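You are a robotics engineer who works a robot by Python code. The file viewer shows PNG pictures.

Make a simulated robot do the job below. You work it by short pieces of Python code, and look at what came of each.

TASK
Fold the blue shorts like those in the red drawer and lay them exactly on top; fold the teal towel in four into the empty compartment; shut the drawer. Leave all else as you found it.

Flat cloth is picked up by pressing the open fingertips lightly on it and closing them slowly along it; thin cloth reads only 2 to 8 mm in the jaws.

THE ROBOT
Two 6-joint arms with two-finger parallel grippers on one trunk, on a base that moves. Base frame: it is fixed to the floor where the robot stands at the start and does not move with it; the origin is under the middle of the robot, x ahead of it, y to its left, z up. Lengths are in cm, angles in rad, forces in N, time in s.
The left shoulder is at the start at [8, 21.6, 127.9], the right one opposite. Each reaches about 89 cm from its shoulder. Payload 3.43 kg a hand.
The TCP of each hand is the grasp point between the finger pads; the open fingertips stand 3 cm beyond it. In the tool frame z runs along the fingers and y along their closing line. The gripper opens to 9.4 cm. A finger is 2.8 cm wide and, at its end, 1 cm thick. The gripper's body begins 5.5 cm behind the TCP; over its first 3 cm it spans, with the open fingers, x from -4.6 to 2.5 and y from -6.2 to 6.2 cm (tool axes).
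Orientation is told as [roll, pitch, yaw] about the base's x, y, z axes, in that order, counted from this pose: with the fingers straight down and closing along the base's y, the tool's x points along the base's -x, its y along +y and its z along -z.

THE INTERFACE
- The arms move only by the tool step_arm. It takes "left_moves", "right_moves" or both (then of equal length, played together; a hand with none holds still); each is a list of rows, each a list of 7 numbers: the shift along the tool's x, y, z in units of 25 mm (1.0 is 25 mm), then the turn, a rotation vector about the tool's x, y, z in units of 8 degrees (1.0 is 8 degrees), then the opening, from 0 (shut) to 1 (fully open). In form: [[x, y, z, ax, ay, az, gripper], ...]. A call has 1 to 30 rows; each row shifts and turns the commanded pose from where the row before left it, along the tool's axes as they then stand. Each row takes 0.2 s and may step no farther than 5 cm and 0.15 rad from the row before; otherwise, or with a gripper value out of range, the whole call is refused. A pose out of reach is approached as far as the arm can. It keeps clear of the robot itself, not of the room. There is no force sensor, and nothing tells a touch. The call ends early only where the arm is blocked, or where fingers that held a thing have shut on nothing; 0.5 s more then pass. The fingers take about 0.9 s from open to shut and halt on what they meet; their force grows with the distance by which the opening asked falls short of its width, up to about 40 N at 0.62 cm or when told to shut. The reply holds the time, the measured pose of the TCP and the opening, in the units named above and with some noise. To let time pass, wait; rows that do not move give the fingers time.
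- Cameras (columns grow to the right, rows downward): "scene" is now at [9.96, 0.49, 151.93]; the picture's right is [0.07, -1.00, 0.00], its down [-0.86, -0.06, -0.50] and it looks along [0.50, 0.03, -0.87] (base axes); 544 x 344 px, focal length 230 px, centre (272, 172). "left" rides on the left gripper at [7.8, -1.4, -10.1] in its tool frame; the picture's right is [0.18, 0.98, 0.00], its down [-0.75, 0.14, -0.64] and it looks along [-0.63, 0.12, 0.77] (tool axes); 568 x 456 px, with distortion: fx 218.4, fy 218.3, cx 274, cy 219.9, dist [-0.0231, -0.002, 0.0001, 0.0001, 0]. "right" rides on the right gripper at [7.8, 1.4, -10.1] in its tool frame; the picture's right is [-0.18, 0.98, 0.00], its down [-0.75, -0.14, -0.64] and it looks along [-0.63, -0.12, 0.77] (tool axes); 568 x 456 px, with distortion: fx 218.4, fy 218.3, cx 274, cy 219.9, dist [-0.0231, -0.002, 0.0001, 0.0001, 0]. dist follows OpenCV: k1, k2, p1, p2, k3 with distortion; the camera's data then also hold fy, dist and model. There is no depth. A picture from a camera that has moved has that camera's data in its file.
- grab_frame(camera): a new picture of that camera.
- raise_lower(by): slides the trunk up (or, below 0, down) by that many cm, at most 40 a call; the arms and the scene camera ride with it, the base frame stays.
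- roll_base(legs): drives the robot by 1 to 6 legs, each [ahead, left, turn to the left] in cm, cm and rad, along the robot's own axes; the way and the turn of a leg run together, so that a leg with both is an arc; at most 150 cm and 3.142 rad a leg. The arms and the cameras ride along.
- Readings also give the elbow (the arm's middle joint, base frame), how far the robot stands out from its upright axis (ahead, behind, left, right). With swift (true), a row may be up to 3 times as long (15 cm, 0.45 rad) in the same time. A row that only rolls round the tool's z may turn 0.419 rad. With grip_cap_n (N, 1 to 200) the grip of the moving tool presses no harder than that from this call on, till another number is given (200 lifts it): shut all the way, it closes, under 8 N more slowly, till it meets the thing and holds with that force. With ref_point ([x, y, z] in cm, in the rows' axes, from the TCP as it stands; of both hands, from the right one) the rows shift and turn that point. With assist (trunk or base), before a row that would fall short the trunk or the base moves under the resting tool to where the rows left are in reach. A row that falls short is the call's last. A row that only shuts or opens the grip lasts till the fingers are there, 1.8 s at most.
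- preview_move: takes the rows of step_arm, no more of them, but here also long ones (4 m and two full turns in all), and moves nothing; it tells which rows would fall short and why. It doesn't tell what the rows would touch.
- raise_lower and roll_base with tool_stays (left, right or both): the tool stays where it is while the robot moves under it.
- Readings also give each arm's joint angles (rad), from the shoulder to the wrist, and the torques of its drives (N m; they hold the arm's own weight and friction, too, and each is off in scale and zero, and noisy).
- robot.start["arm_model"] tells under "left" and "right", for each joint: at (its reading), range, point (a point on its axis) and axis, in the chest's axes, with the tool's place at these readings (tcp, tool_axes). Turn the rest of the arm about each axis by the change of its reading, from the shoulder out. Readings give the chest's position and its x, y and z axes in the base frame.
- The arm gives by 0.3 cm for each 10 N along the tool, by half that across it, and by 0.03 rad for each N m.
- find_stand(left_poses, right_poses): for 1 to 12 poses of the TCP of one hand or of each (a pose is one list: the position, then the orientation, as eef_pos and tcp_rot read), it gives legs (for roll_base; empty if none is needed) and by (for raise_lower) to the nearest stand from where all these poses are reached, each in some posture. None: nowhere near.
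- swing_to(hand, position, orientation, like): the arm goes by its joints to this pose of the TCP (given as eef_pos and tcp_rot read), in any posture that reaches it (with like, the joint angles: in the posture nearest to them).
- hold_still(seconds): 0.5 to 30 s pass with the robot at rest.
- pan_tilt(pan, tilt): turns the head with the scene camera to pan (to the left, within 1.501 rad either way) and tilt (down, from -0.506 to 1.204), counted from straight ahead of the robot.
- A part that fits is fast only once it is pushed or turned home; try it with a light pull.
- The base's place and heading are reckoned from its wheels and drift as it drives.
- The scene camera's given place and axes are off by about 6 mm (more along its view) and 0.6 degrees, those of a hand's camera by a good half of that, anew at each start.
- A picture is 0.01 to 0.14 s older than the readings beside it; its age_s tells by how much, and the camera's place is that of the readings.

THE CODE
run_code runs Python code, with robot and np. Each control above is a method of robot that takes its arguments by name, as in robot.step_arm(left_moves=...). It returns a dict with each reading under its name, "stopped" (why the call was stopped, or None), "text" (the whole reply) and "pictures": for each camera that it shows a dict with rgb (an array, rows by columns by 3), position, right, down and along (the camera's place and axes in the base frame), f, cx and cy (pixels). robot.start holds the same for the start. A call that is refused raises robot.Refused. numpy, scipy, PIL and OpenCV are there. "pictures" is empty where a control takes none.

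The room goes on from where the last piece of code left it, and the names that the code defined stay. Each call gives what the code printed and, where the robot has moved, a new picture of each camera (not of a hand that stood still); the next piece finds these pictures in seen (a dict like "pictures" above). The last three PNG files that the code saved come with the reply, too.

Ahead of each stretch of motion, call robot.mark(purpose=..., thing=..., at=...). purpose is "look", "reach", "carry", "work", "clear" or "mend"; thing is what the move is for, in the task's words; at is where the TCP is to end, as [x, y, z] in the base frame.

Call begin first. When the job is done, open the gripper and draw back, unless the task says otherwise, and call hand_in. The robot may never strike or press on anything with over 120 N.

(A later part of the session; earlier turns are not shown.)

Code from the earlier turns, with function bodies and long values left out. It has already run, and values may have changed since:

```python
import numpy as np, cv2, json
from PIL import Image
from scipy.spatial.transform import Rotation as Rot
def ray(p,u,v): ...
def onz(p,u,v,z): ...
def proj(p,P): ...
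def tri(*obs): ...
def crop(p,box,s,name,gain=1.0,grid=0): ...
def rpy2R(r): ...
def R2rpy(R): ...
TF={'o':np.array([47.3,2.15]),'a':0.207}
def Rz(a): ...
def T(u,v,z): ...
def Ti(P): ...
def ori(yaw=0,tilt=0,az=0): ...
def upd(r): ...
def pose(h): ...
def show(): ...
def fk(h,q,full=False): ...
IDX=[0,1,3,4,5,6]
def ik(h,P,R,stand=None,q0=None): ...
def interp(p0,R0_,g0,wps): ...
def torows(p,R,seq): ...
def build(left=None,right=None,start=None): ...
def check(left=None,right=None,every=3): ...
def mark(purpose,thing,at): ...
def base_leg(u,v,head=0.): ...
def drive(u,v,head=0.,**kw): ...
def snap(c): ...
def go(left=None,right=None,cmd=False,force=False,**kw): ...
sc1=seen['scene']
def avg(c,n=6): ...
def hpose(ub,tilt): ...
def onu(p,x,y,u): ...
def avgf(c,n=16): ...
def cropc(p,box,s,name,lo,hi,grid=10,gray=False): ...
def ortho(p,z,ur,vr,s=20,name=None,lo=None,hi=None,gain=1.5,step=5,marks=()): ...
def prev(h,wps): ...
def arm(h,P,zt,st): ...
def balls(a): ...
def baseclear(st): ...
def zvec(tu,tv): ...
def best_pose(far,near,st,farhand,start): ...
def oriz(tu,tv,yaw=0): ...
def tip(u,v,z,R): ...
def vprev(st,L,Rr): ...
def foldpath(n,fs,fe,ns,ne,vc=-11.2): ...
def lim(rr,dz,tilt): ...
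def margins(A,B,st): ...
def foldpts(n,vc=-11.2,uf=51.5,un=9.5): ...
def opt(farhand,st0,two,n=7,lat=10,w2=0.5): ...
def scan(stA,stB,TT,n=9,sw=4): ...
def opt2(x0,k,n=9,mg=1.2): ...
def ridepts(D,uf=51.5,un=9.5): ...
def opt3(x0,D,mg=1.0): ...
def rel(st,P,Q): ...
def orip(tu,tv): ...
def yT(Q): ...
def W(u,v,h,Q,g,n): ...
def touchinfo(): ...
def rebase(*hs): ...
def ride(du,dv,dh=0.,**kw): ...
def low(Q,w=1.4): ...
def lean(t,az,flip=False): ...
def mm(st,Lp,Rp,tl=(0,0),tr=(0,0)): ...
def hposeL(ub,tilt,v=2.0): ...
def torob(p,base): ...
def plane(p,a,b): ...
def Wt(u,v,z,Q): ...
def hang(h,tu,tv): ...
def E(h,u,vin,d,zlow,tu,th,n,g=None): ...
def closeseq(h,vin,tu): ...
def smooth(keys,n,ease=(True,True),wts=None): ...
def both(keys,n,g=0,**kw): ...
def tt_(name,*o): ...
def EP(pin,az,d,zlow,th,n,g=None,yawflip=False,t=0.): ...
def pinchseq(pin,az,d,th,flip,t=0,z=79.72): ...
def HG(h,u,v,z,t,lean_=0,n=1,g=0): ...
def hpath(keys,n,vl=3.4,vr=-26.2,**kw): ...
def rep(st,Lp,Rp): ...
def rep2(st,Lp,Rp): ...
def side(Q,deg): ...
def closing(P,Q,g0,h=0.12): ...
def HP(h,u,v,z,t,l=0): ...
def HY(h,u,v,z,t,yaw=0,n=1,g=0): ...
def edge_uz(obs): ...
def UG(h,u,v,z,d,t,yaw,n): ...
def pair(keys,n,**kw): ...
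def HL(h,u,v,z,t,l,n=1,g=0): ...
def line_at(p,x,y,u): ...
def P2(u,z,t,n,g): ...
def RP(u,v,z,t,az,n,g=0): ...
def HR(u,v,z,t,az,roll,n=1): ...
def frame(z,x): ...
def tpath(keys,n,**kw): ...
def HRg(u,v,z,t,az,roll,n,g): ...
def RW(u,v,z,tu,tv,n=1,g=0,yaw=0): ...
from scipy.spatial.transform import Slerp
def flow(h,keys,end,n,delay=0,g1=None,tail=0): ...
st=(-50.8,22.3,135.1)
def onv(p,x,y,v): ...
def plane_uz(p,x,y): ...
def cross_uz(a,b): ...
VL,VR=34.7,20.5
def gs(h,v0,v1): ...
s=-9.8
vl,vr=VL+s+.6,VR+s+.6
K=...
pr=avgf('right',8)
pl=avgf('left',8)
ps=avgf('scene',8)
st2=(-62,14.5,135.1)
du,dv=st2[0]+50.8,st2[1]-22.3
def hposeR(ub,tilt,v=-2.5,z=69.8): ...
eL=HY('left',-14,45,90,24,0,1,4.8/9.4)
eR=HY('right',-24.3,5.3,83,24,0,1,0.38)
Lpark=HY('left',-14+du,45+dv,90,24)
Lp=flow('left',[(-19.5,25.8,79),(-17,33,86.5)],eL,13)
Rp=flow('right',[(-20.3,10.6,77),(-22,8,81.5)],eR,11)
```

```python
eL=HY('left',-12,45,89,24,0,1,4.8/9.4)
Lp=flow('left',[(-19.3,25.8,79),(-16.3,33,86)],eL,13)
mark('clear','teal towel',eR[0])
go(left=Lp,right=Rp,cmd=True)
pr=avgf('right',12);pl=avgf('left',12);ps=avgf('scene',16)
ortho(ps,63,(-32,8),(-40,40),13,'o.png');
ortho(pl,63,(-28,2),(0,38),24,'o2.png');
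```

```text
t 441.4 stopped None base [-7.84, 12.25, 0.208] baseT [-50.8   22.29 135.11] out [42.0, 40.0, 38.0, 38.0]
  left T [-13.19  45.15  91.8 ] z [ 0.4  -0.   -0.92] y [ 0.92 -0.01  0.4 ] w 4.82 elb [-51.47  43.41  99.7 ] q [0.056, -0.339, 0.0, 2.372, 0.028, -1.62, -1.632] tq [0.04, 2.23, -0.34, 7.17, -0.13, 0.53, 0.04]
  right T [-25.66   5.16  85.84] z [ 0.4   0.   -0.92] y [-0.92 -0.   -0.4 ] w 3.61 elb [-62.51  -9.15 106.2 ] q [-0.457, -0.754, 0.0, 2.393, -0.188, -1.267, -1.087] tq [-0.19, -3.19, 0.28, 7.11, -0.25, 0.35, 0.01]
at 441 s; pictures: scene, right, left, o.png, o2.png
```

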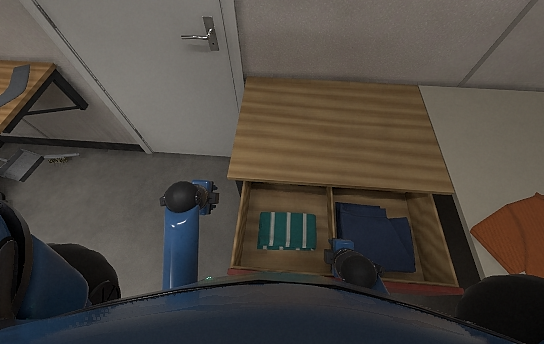

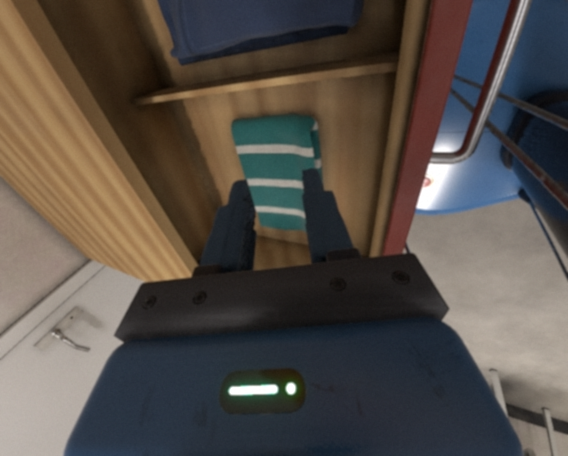

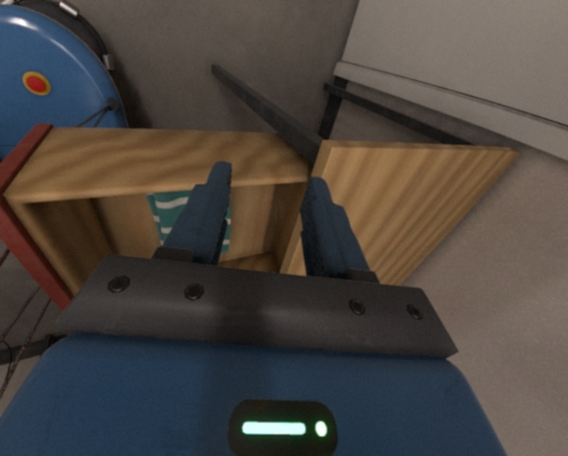

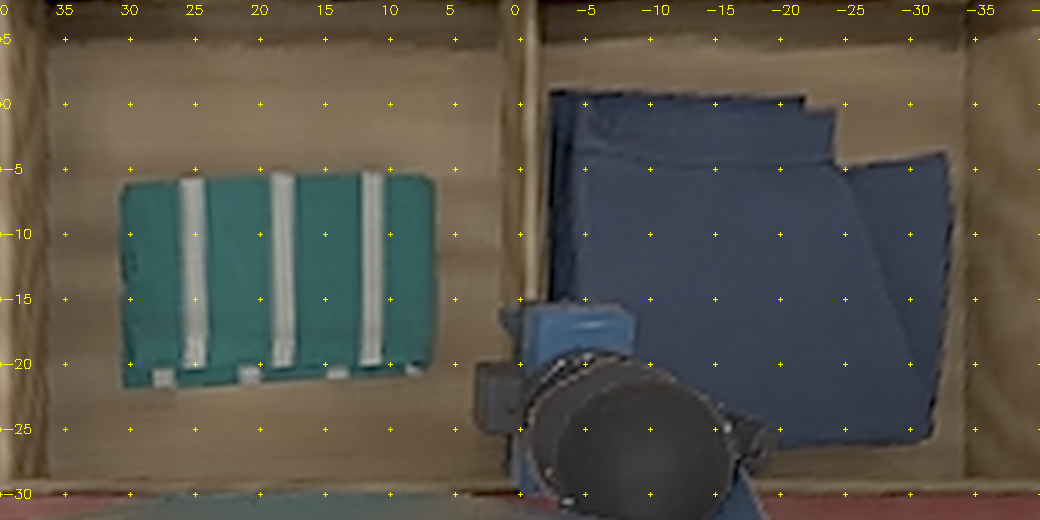

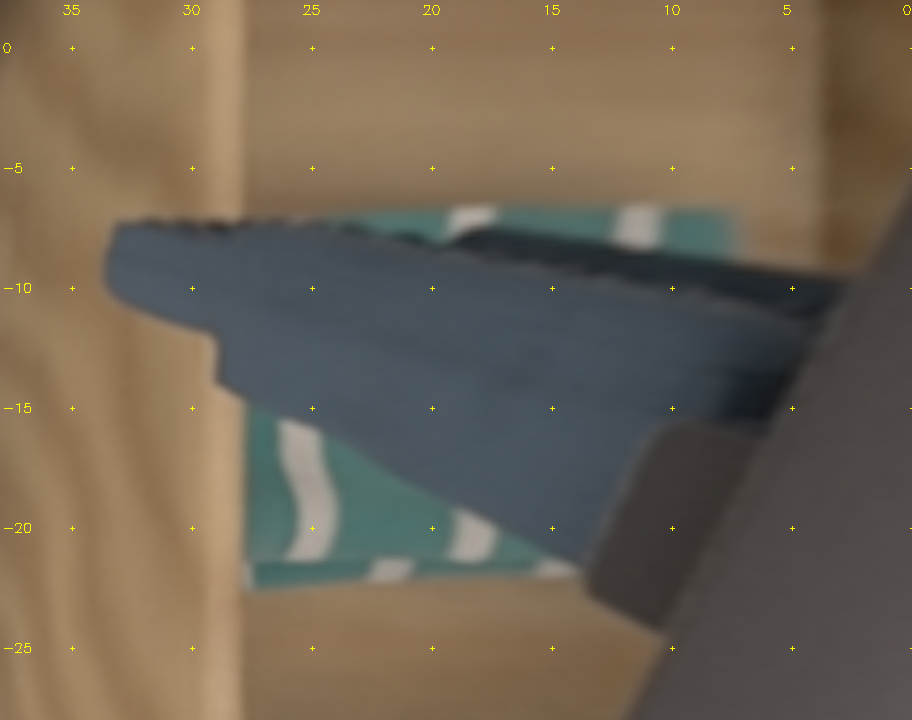

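```python
print('bar from here',Ti(onz(pr,497,75,69.8)),Ti(onz(pr,470,145,69.8)))
PRa=pr
mark('reach','red drawer',hposeR(-38,25)[0])
ride(du,dv)
pr=avgf('right',12);ps=avgf('scene',12)
cropc(pr,(130,20,430,280),3.5,'r.png',0,190,20)
ortho(ps,69.8,(-45,8),(-40,40),13,'o.png');
```

```text
bar from here [-38.37   2.17  69.8 ] [-38.28   7.85  69.8 ]
t 443.4 stopped None base [-16.75, 1.93, 0.209] baseT [-62.02  14.28 135.11] out [42.0, 38.0, 36.0, 38.0]
  left T [-24.33  37.11  91.83] z [ 0.4  -0.   -0.92] y [ 0.92 -0.01  0.4 ] w 4.82 elb [-62.55  35.41  99.7 ] q [0.056, -0.339, 0.0, 2.372, 0.026, -1.62, -1.632] tq [0.05, 1.99, 0.08, 6.99, -0.06, 0.73, 0.03]
  right T [-36.87  -2.91  85.81] z [ 0.4  -0.   -0.92] y [-0.92  0.   -0.4 ] w 3.61 elb [-73.76 -17.   106.2 ] q [-0.452, -0.754, 0.0, 2.391, -0.187, -1.265, -1.091] tq [-0.05, -3.68, 0.17, 7.21, -0.22, 0.47, -0.05]
at 443 s; pictures: scene, right, left, r.png, o.png
```

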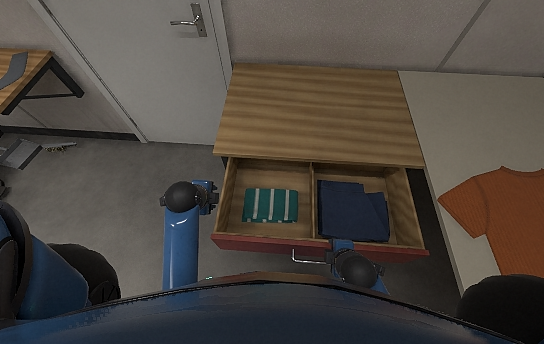

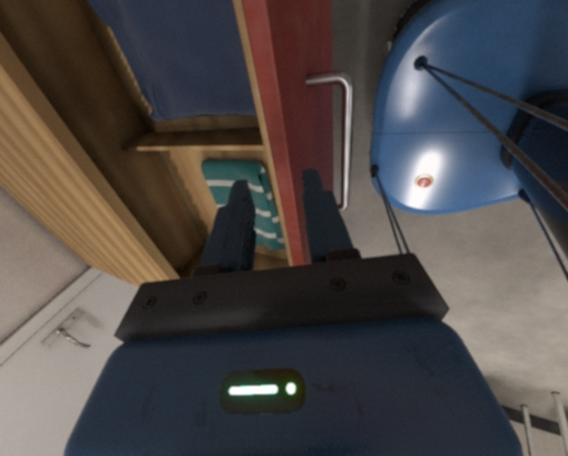

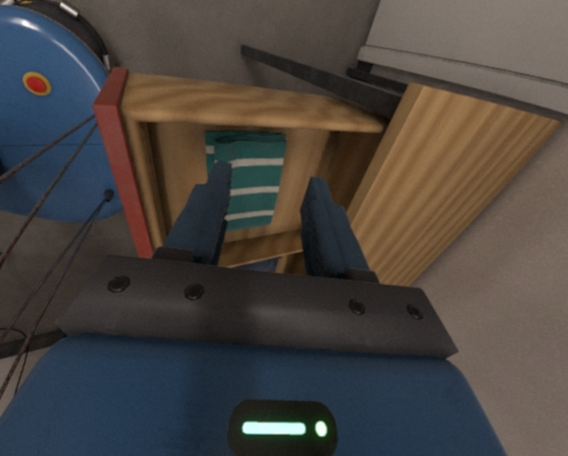

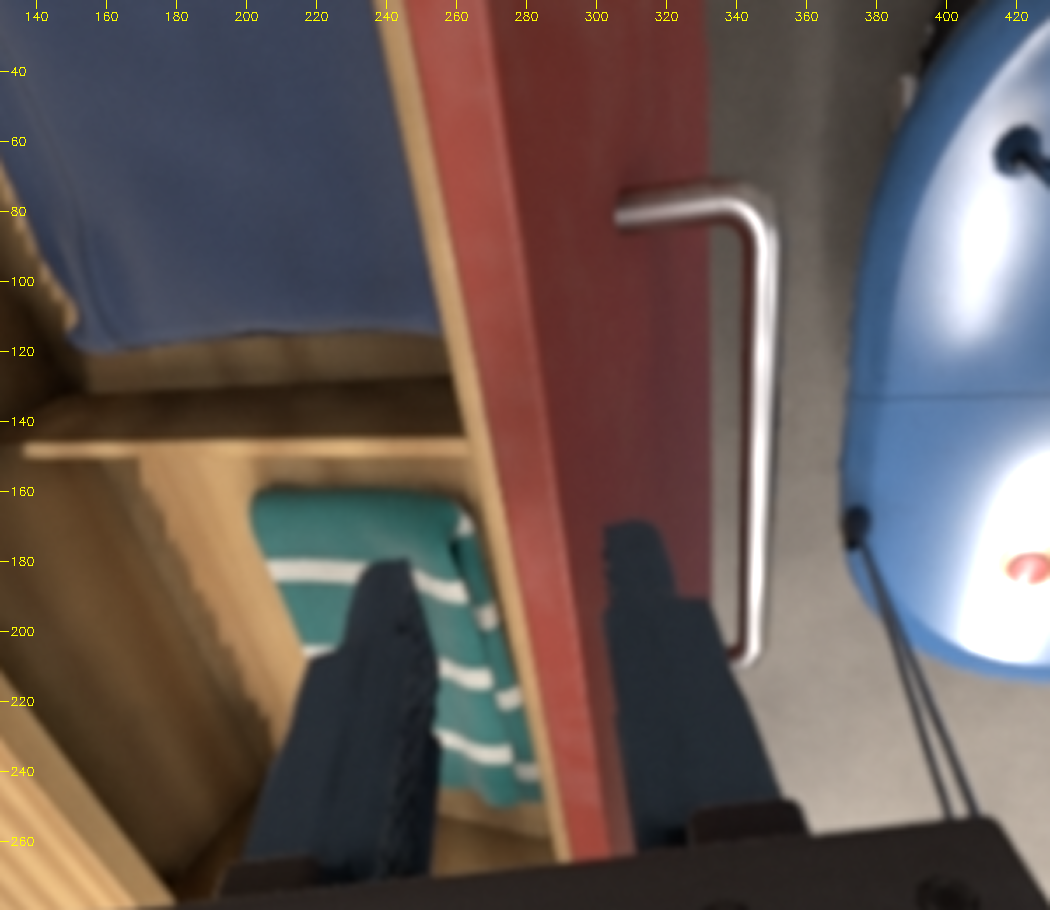

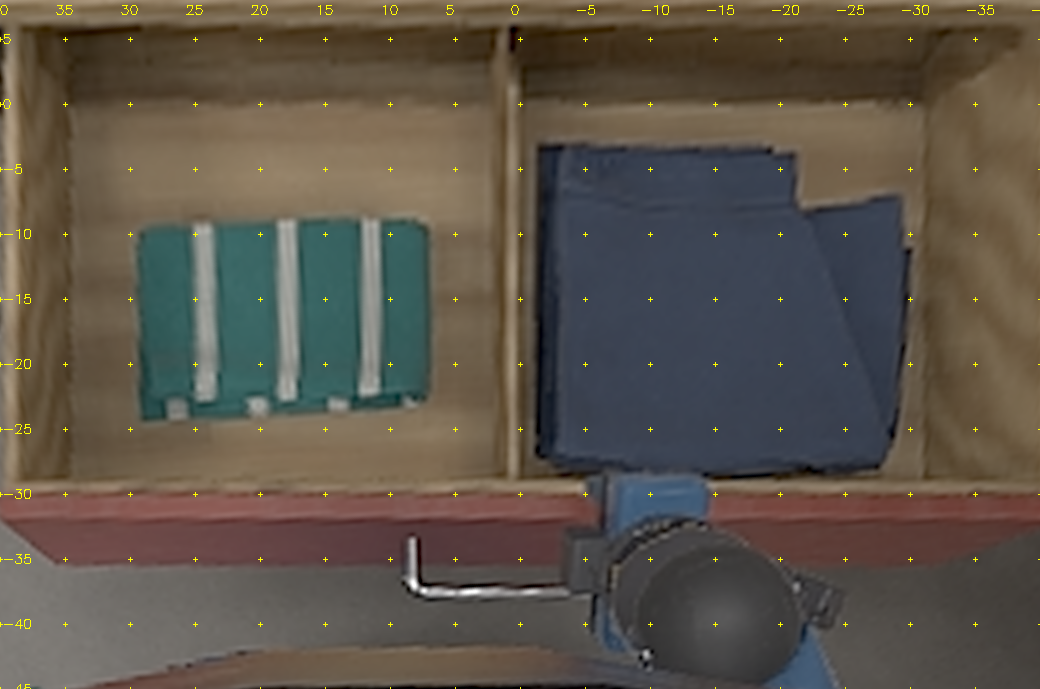

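```python
for z in (69.4,69.8,70.2): print(z,[Ti(onz(pr,x,y,z)).round(2).tolist() for x,y in [(346.5,100),(346,140),(344,200),(306,80)]])
print('tri',edge_uz([(PRa,497,75),(pr,346,140)]))
print('front top edges',[Ti(onz(pr,x,y,77.3)).round(2).tolist() for x,y in [(278,80),(257,80),(250,80)]])
UB=-38.15;VH=-3.5
eH=hposeR(UB,25,VH);eH=(eH[0],eH[1],0.37,1)
Rp=flow('right',[(-38.2,-3.2,79.8),(-39.6,VH,74.3),(-38.8,VH,71.2)],eH,12)
check(right=Rp,every=2)
```

```text
69.4 [[-38.15, -4.78, 69.4], [-38.17, -0.63, 69.4], [-38.08, 7.74, 69.4], [-34.09, -7.03, 69.4]]
69.8 [[-38.21, -4.88, 69.8], [-38.24, -0.79, 69.8], [-38.14, 7.45, 69.8], [-34.22, -7.09, 69.8]]
70.2 [[-38.28, -4.98, 70.2], [-38.3, -0.96, 70.2], [-38.21, 7.15, 70.2], [-34.35, -7.15, 70.2]]
tri [-38.28  70.1 ]
front top edges [[-34.54, -8.47, 77.3], [-32.81, -8.68, 77.3], [-32.21, -8.75, 77.3]]
right rows 12 max step 1.88 max turn 0.002
   1 [-37.88  -3.01  84.8 ] err 0.00 q [-0.5  -0.78  2.37 -0.21 -1.22 -1.03] elb [-74.1  -18.25 106.83] wr [-46.19  -3.   103.55]
   3 [-39.57  -3.22  82.18] err 0.00 q [-0.59 -0.82  2.29 -0.25 -1.13 -0.91] elb [-73.88 -20.63 107.72] wr [-47.96  -3.22 100.89]
   5 [-40.68  -3.46  78.66] err 0.00 q [-0.66 -0.82  2.18 -0.3  -1.03 -0.79] elb [-72.86 -22.18 107.79] wr [-49.15  -3.45  97.32]
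   7 [-40.45  -3.5   75.08] err 0.00 q [-0.65 -0.78  2.05 -0.32 -0.94 -0.77] elb [-72.23 -21.13 106.83] wr [-49.01  -3.5   93.71]
   9 [-39.31  -3.5   72.1 ] err 0.00 q [-0.55 -0.72  1.93 -0.3  -0.85 -0.85] elb [-71.98 -18.49 105.52] wr [-47.94  -3.5   90.69]
   11 [-38.66  -3.5   70.89] err 0.00 q [-0.51 -0.7   1.88 -0.29 -0.82 -0.9 ] elb [-71.69 -17.28 104.92] wr [-47.33  -3.5   89.46]
every row is in reach
at 443 s; pictures: scene
```

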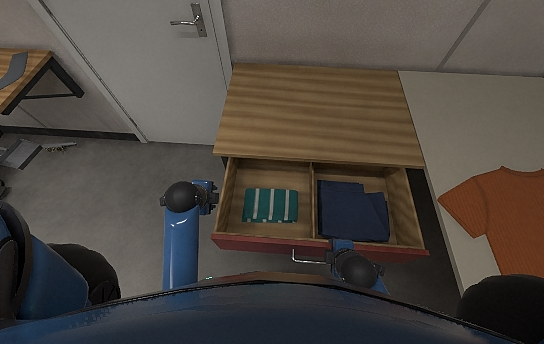

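```python
UB=-38.25
eH=hposeR(UB,25,VH);eH=(eH[0],eH[1],0.34,1)
Rp=flow('right',[(-38.2,-3.2,79.8),(-39.7,VH,74.3),(-38.85,VH,71.2)],eH,12)
Rp=Rp+[(eH[0],eH[1],0,1)]
go(right=Rp,cmd=True);touchinfo()
pr=avgf('right',8)
cropc(pr,(130,20,430,280),3.5,'r.png',0,190,20)
```

```text
t 446.9 stopped None base [-16.73, 1.95, 0.209] baseT [-61.89  14.36 135.11] out [42.0, 38.0, 36.0, 39.0]
  left T [-24.23  37.17  91.78] z [ 0.4  -0.   -0.92] y [ 0.92 -0.01  0.4 ] w 4.82 elb [-62.55  35.41  99.7 ] q [0.056, -0.339, 0.0, 2.372, 0.026, -1.62, -1.632] tq [0.53, 2.14, -0.25, 7.08, -0.03, 0.63, -0.03]
  right T [-38.56  -3.41  70.92] z [ 0.42  0.   -0.91] y [-0.91 -0.   -0.42] w 1.18 elb [-71.57 -17.26 104.9 ] q [-0.513, -0.696, 0.0, 1.88, -0.29, -0.82, -0.895] tq [0.17, -5.32, 0.29, 4.5, 0.3, -0.08, -0.02]
    left lag [ 0.09  0.06 -0.05] tip z 89.03 tq 2.14 7.08 0.63
    right lag [0.2  0.09 0.03] tip z 68.20 tq -5.32 4.5 -0.08
at 447 s; pictures: scene, right, r.png
```

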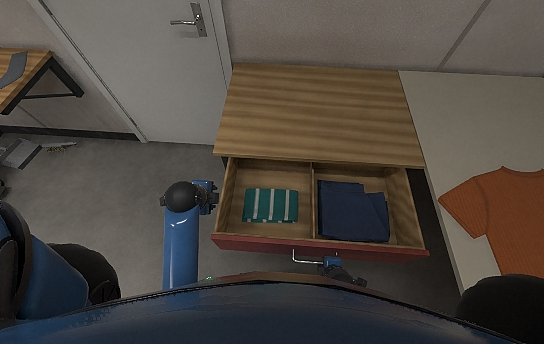

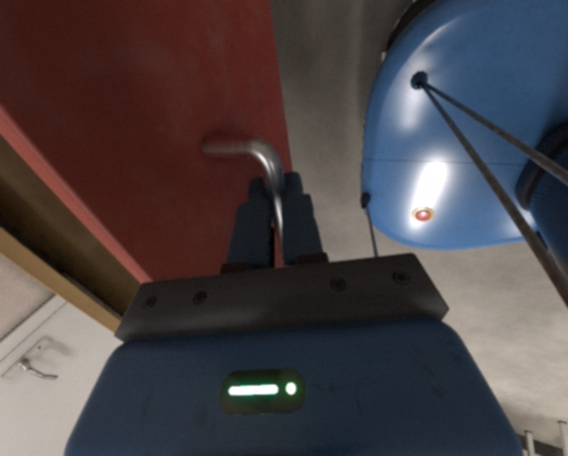

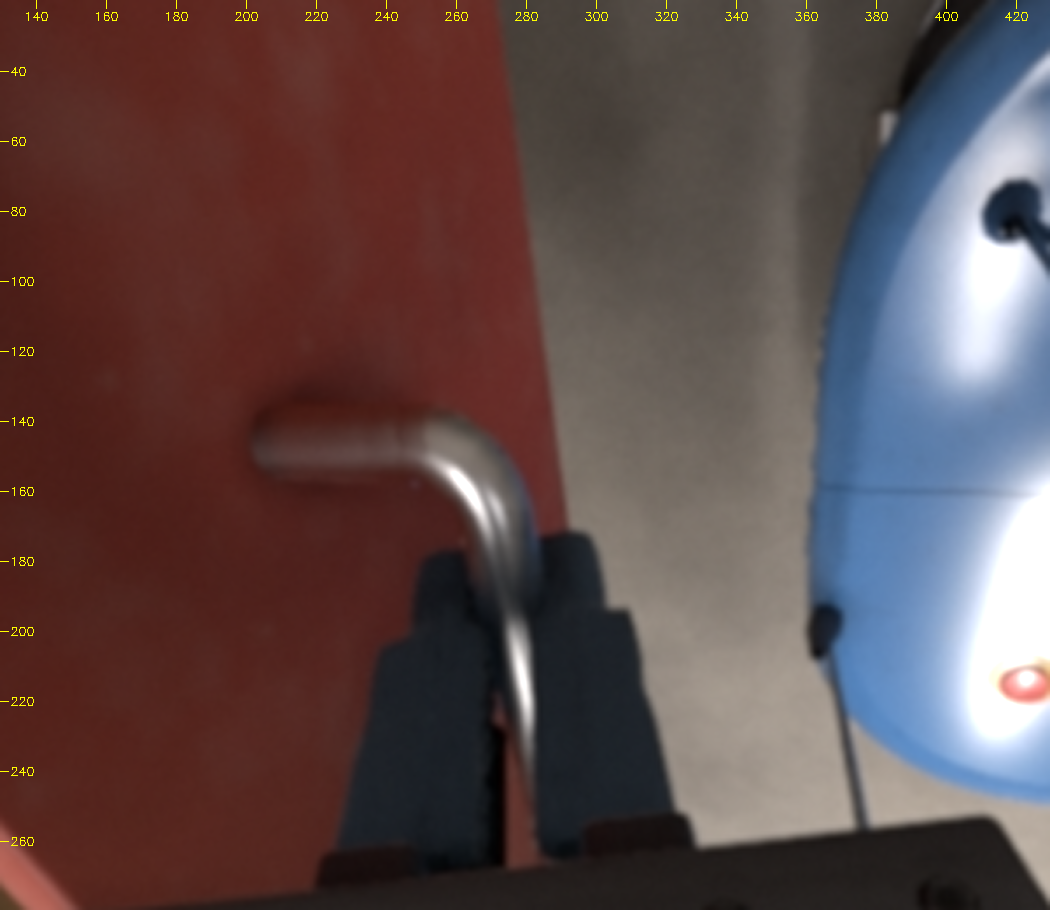

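```python
n=26
w=np.ones(n);w[:4]=[.2,.45,.7,.9];w[-7:]=[.9,.75,.6,.45,.32,.22,.15];S=np.cumsum(w)/w.sum()
UE=-2.7
Rp=[(*hposeR(UB+(UE-UB)*x,25+25*x,VH),0,1) for x in S]
mark('work','red drawer',Rp[-1][0])
go(right=Rp,cmd=True);touchinfo()
p,R=pose('right');print('bar at',Ti(p+1.2*R[:,2]))
pr=avgf('right',8);pl=avgf('left',8);ps=avgf('scene',8)
cropc(ps,(190,130,450,220),4,'s.png',0,170,20)
```

```text
off right [-1.04 -0.11 -0.12]
t 452.5 stopped None base [-16.74, 1.94, 0.209] baseT [-62.27  14.32 135.11] out [61.0, 38.0, 36.0, 33.0]
  left T [-24.48  37.15  91.9 ] z [ 0.41 -0.   -0.91] y [ 0.91 -0.01  0.41] w 4.82 elb [-62.55  35.41  99.7 ] q [0.056, -0.339, 0.0, 2.372, 0.026, -1.62, -1.632] tq [0.8, 2.3, 0.03, 7.01, -0.03, 0.58, -0.01]
  right T [-4.66 -3.61 70.45] z [ 0.76  0.   -0.65] y [-0.65 -0.   -0.76] w 1.18 elb [-47.85  -6.5   99.2 ] q [-0.099, 0.066, 0.0, 1.117, -0.223, -0.34, -1.293] tq [-0.72, 22.32, 0.06, 10.49, -0.1, 2.94, 0.07]
    left lag [-0.16  0.03  0.07] tip z 89.16 tq 2.3 7.01 0.58
    right lag [-1.04 -0.11 -0.12] tip z 68.48 tq 22.32 10.49 2.94
bar at [-3.75 -3.6  69.66]
at 452 s; pictures: scene, right, s.png
```

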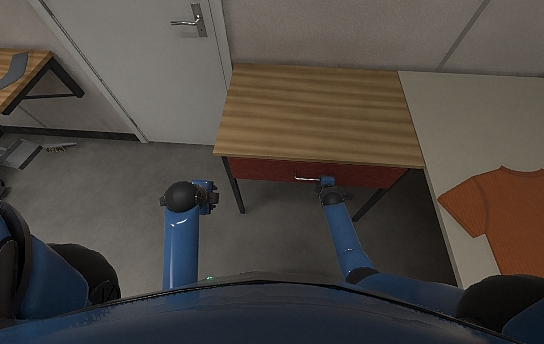

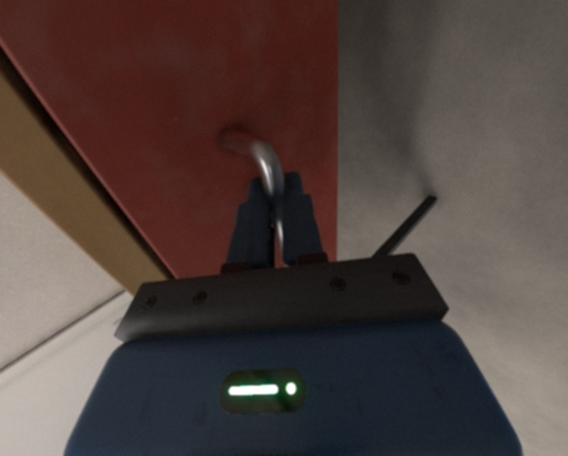

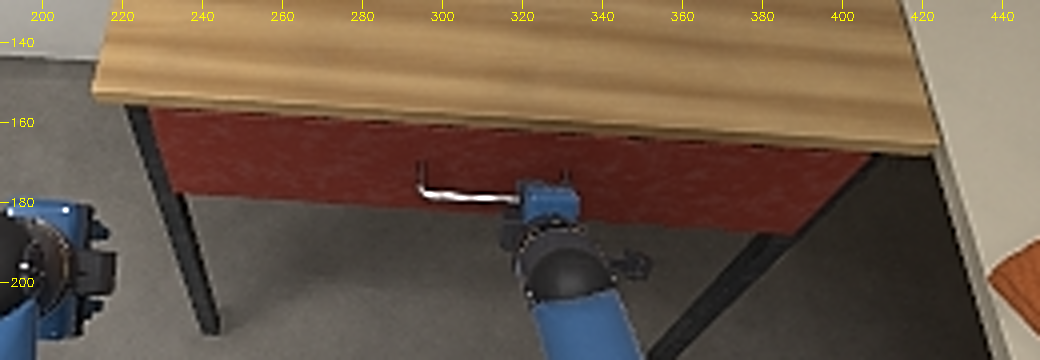

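```python
ps=avgf('scene',16)
def strip(p,name):
    a=ortho(p,69.8,(-8,10),(-12,16),30,None,0,200,step=2);b=ortho(p,80,(-6,6),(-12,16),30,None,0,200,step=2)
    Image.fromarray(np.vstack([a,b])).save(name)
strip(ps,'o.png');strip(sc1,'o2.png')
cropc(pr,(0,0,360,320),2.6,'r.png',0,130,20)
```

```text
at 452 s; pictures: o.png, o2.png, r.png
```

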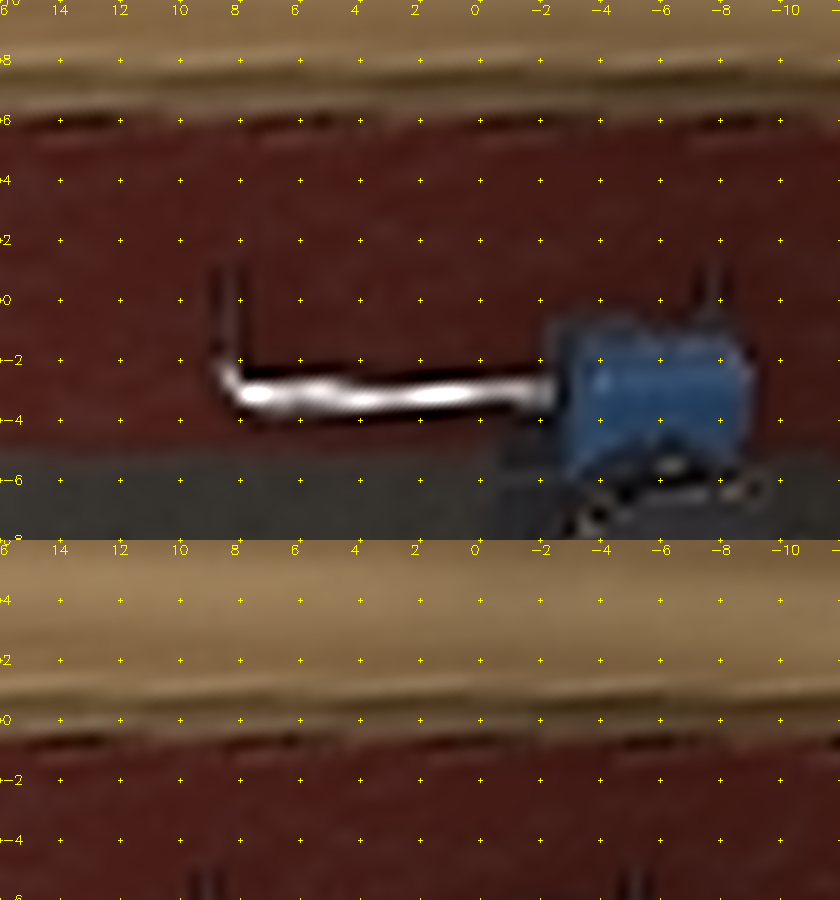

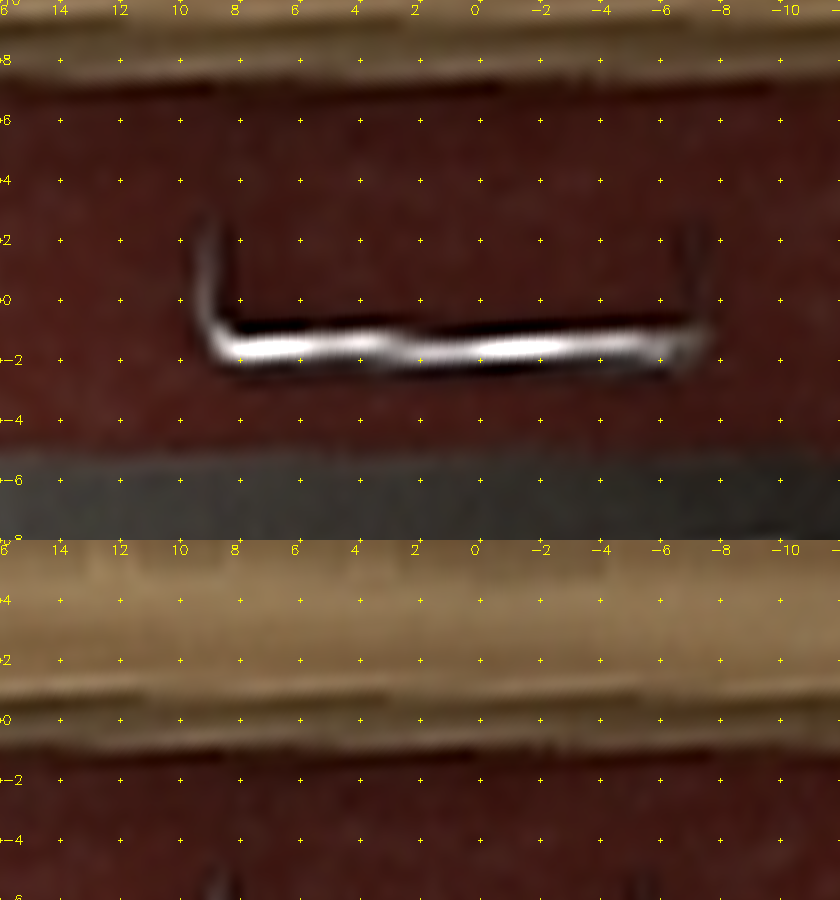

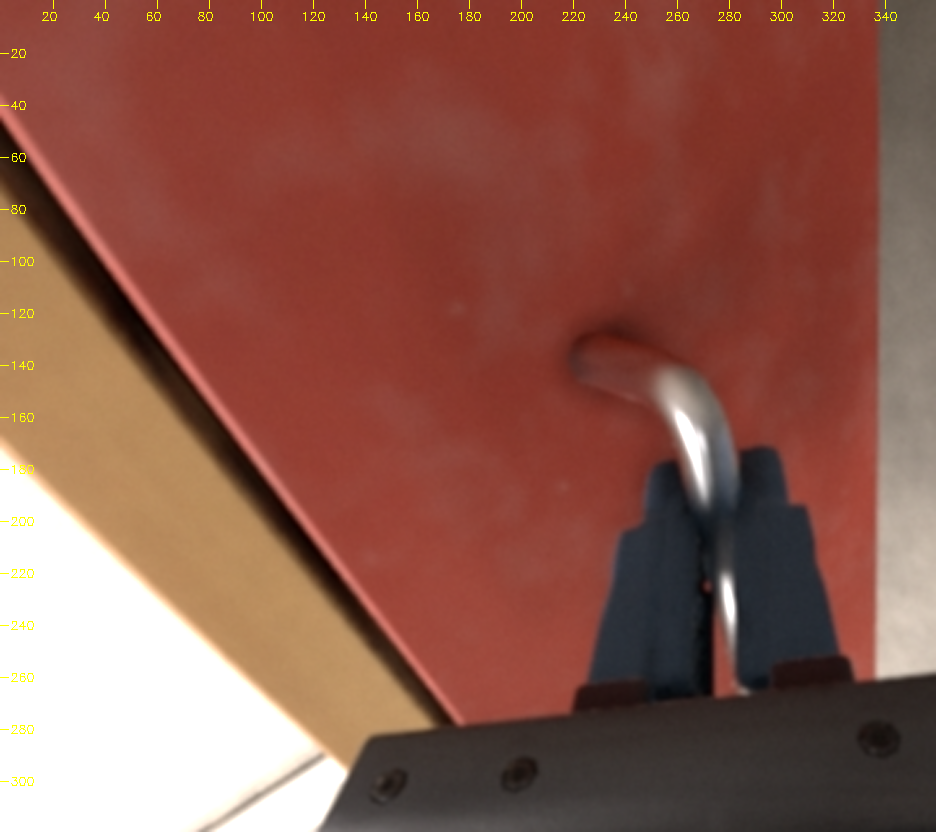

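```python
Rp=[(*hposeR(u,50,VH),0,1) for u in (-2.35,-1.9,-1.45,-1.05,-0.75,-0.55)]
go(right=Rp,cmd=True);touchinfo()
p,R=pose('right');print('bar at',Ti(p+1.2*R[:,2]))
pr=avgf('right',8);ps=avgf('scene',16);strip(ps,'o.png')
cropc(pr,(0,0,360,320),2.6,'r.png',0,130,20)
```

```text
off right [-1.7  -0.12 -0.13]
t 453.9 stopped None base [-16.77, 1.94, 0.209] baseT [-62.51  14.31 135.11] out [62.0, 38.0, 36.0, 33.0]
  left T [-24.64  37.13  91.96] z [ 0.41 -0.   -0.91] y [ 0.91 -0.01  0.41] w 4.82 elb [-62.55  35.41  99.7 ] q [0.056, -0.339, 0.0, 2.372, 0.026, -1.62, -1.632] tq [0.5, 2.33, -0.18, 7.19, -0.04, 0.62, 0.04]
  right T [-3.16 -3.62 70.44] z [ 0.76  0.   -0.65] y [-0.65 -0.   -0.76] w 1.18 elb [-45.99  -6.38  99.6 ] q [-0.096, 0.119, 0.0, 1.047, -0.234, -0.323, -1.285] tq [-1.07, 28.16, 0.09, 12.05, 0.18, 3.73, -0.11]
    left lag [-0.31  0.01  0.13] tip z 89.22 tq 2.33 7.19 0.62
    right lag [-1.7  -0.12 -0.13] tip z 68.48 tq 28.16 12.05 3.73
bar at [-2.26 -3.61 69.65]
at 454 s; pictures: scene, right, o.png, r.png
```

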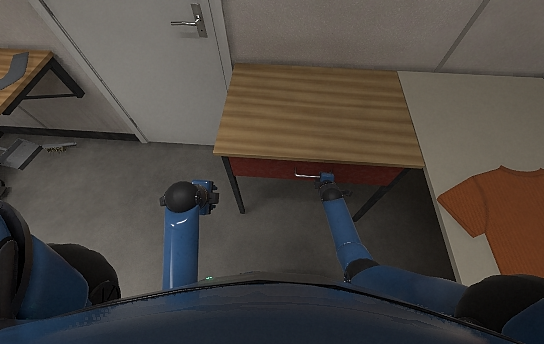

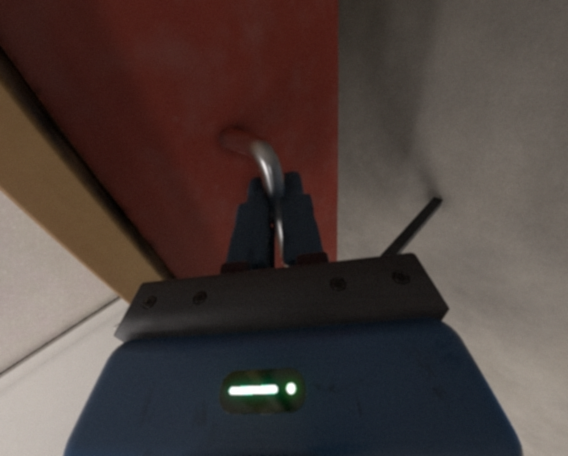

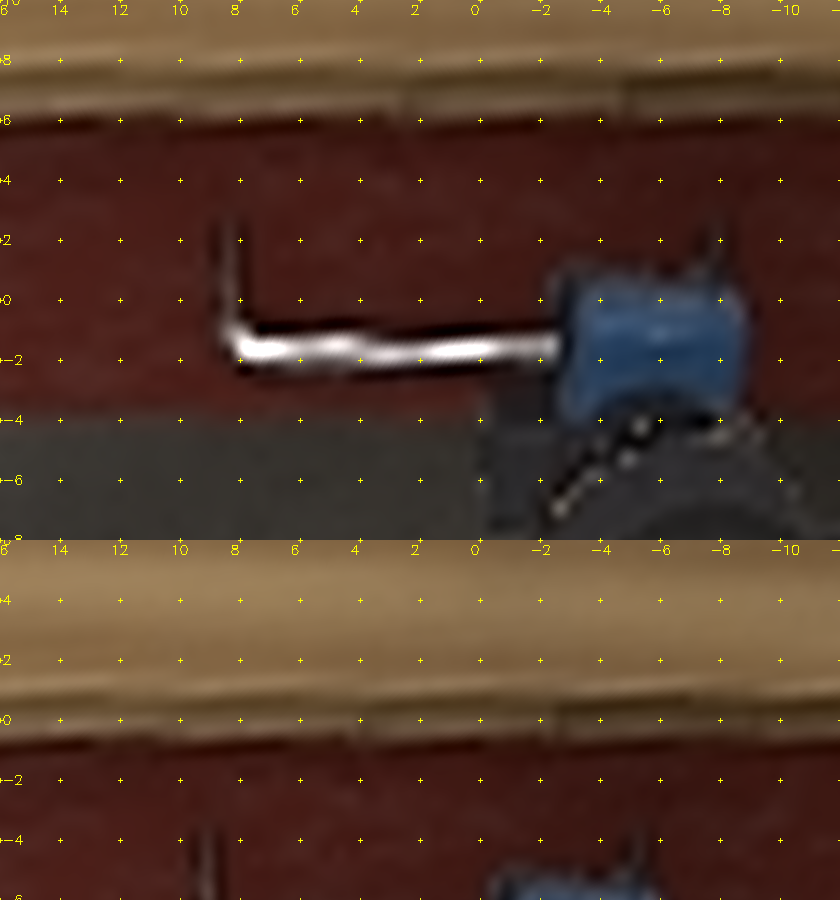

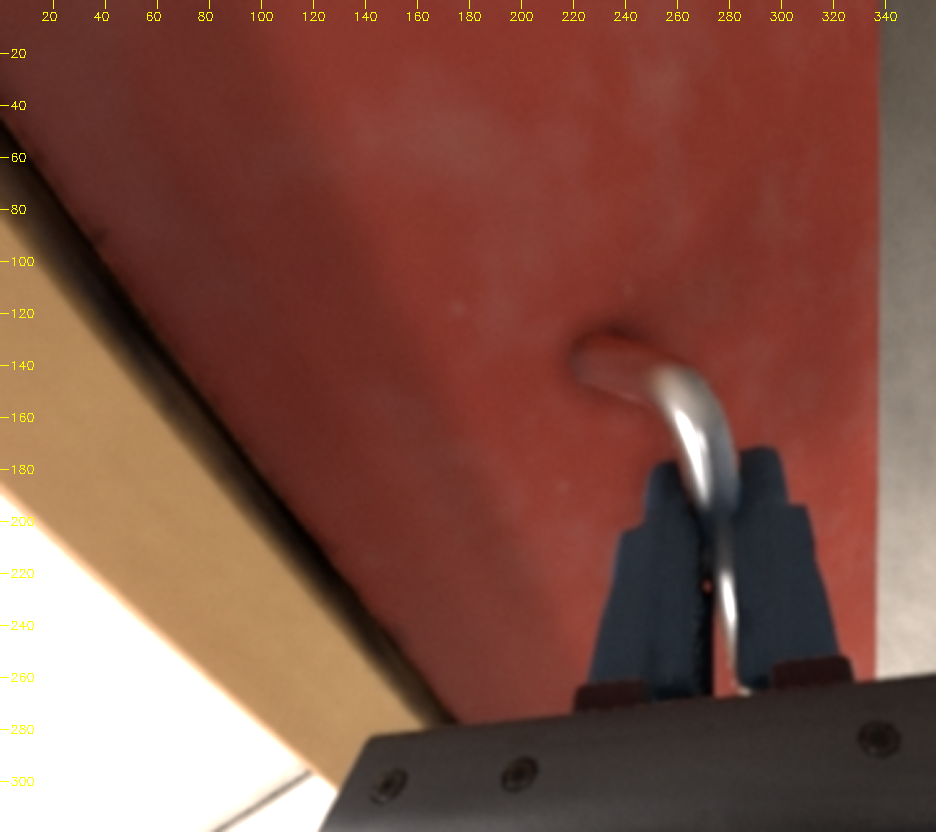

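```python
P1,Q1=hposeR(-1.4,50,VH,69.75);P2,Q2=hposeR(-2.15,50,VH,69.72)
zt=Q2[:,2]
eR=HY('right',-17,-7,80,42,0,1,0.6)
Rp=[(P1,Q1,0,1),(P2,Q2,0.37,1),(P2-0.1*zt,Q2,0.37,1),(P2-0.25*zt,Q2,0.37,1),(P2-0.8*zt,Q2,0.37,1),(P2-2.2*zt,Q2,0.37,1),(P2-4.2*zt,Q2,0.4,1),(P2-6.5*zt,Q2,0.45,1)]
Pm,Qm=Rp[-1][0],Q2
sl=Slerp([0,1],Rot.from_matrix([Qm,eR[1]]))
for x in (0.2,0.42,0.63,0.81,0.94,1.0): Rp.append((Pm+(eR[0]-Pm)*x,sl(x).as_matrix(),0.45+0.55*x,1))
mark('clear','red drawer',eR[0])
go(right=Rp,cmd=True)
ps=avgf('scene',16);strip(ps,'o.png')
Image.fromarray(cv2.resize(ps['rgb'],None,fx=2,fy=2,interpolation=cv2.INTER_CUBIC)).save('s.png')
Image.fromarray(cv2.resize(sc1['rgb'],None,fx=2,fy=2,interpolation=cv2.INTER_CUBIC)).save('s0.png')
```

```text
t 457.8 stopped None base [-16.74, 1.95, 0.209] baseT [-61.94  14.35 135.11] out [49.0, 38.0, 36.0, 33.0]
  left T [-24.26  37.16  91.8 ] z [ 0.4  -0.   -0.92] y [ 0.92 -0.01  0.4 ] w 4.82 elb [-62.55  35.41  99.7 ] q [0.056, -0.339, 0.0, 2.372, 0.026, -1.62, -1.632] tq [0.38, 2.16, -0.19, 7.08, 0.03, 0.66, 0.01]
  right T [-19.03  -7.15  82.18] z [ 0.67  0.   -0.74] y [-0.74 -0.   -0.67] w 9.38 elb [-64.65  -7.17 100.3 ] q [0.005, -0.401, 0.0, 1.997, 0.003, -0.862, -1.576] tq [-0.21, 2.95, -0.01, 7.57, 0.04, 0.82, -0.05]
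at 458 s; pictures: scene, right, left, o.png, s.png, s0.png
```

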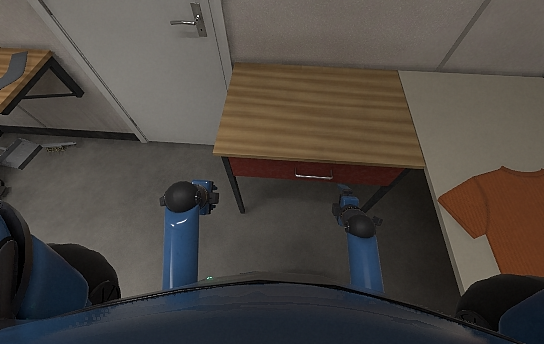

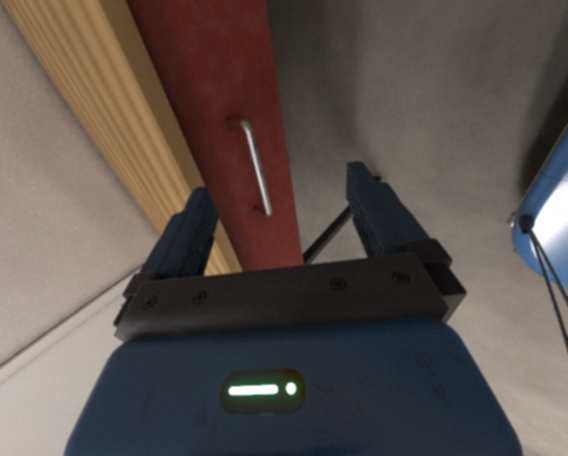

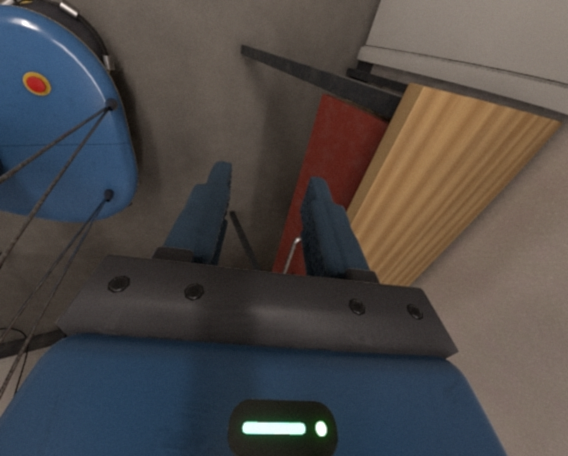

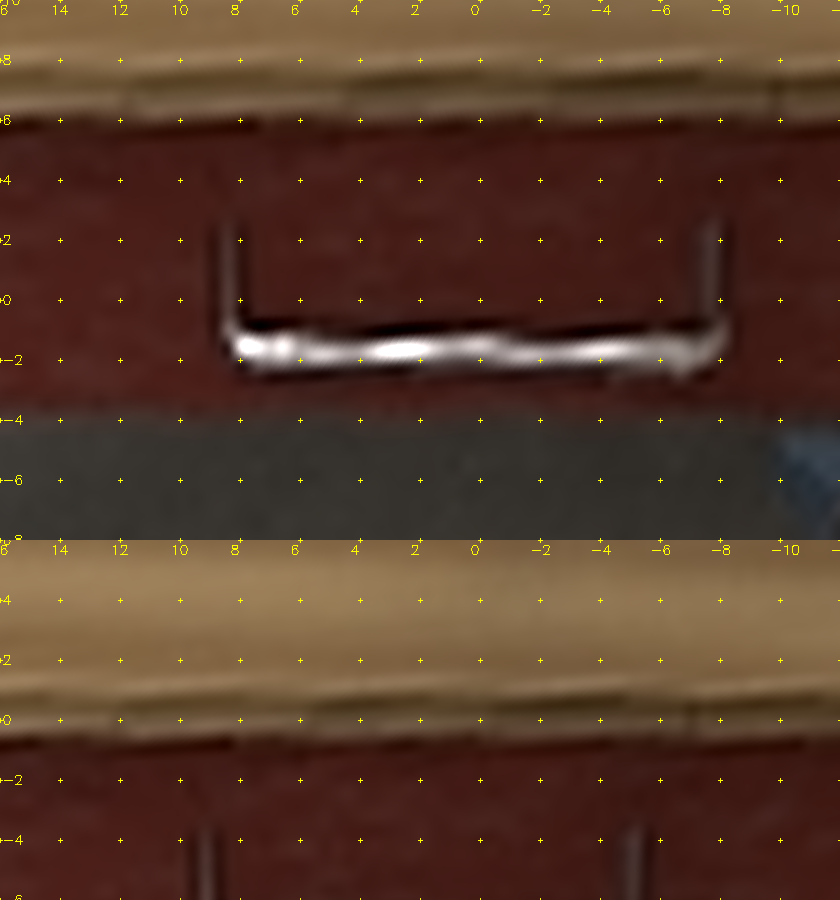

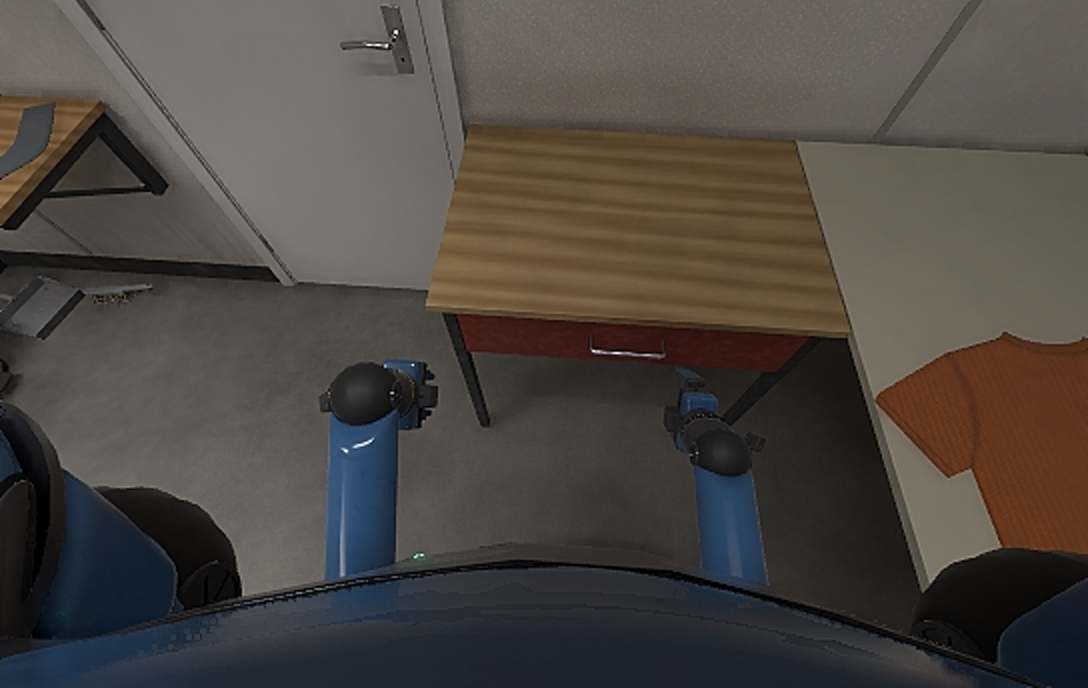

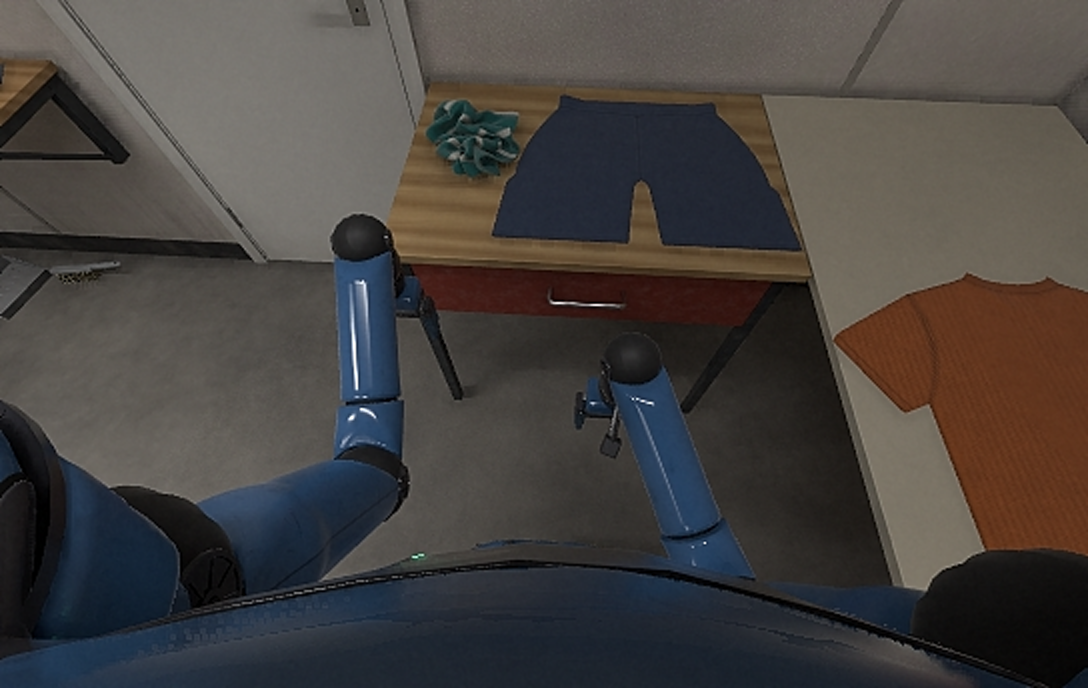

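Request:
hand_in()

```text
Handed in.
```

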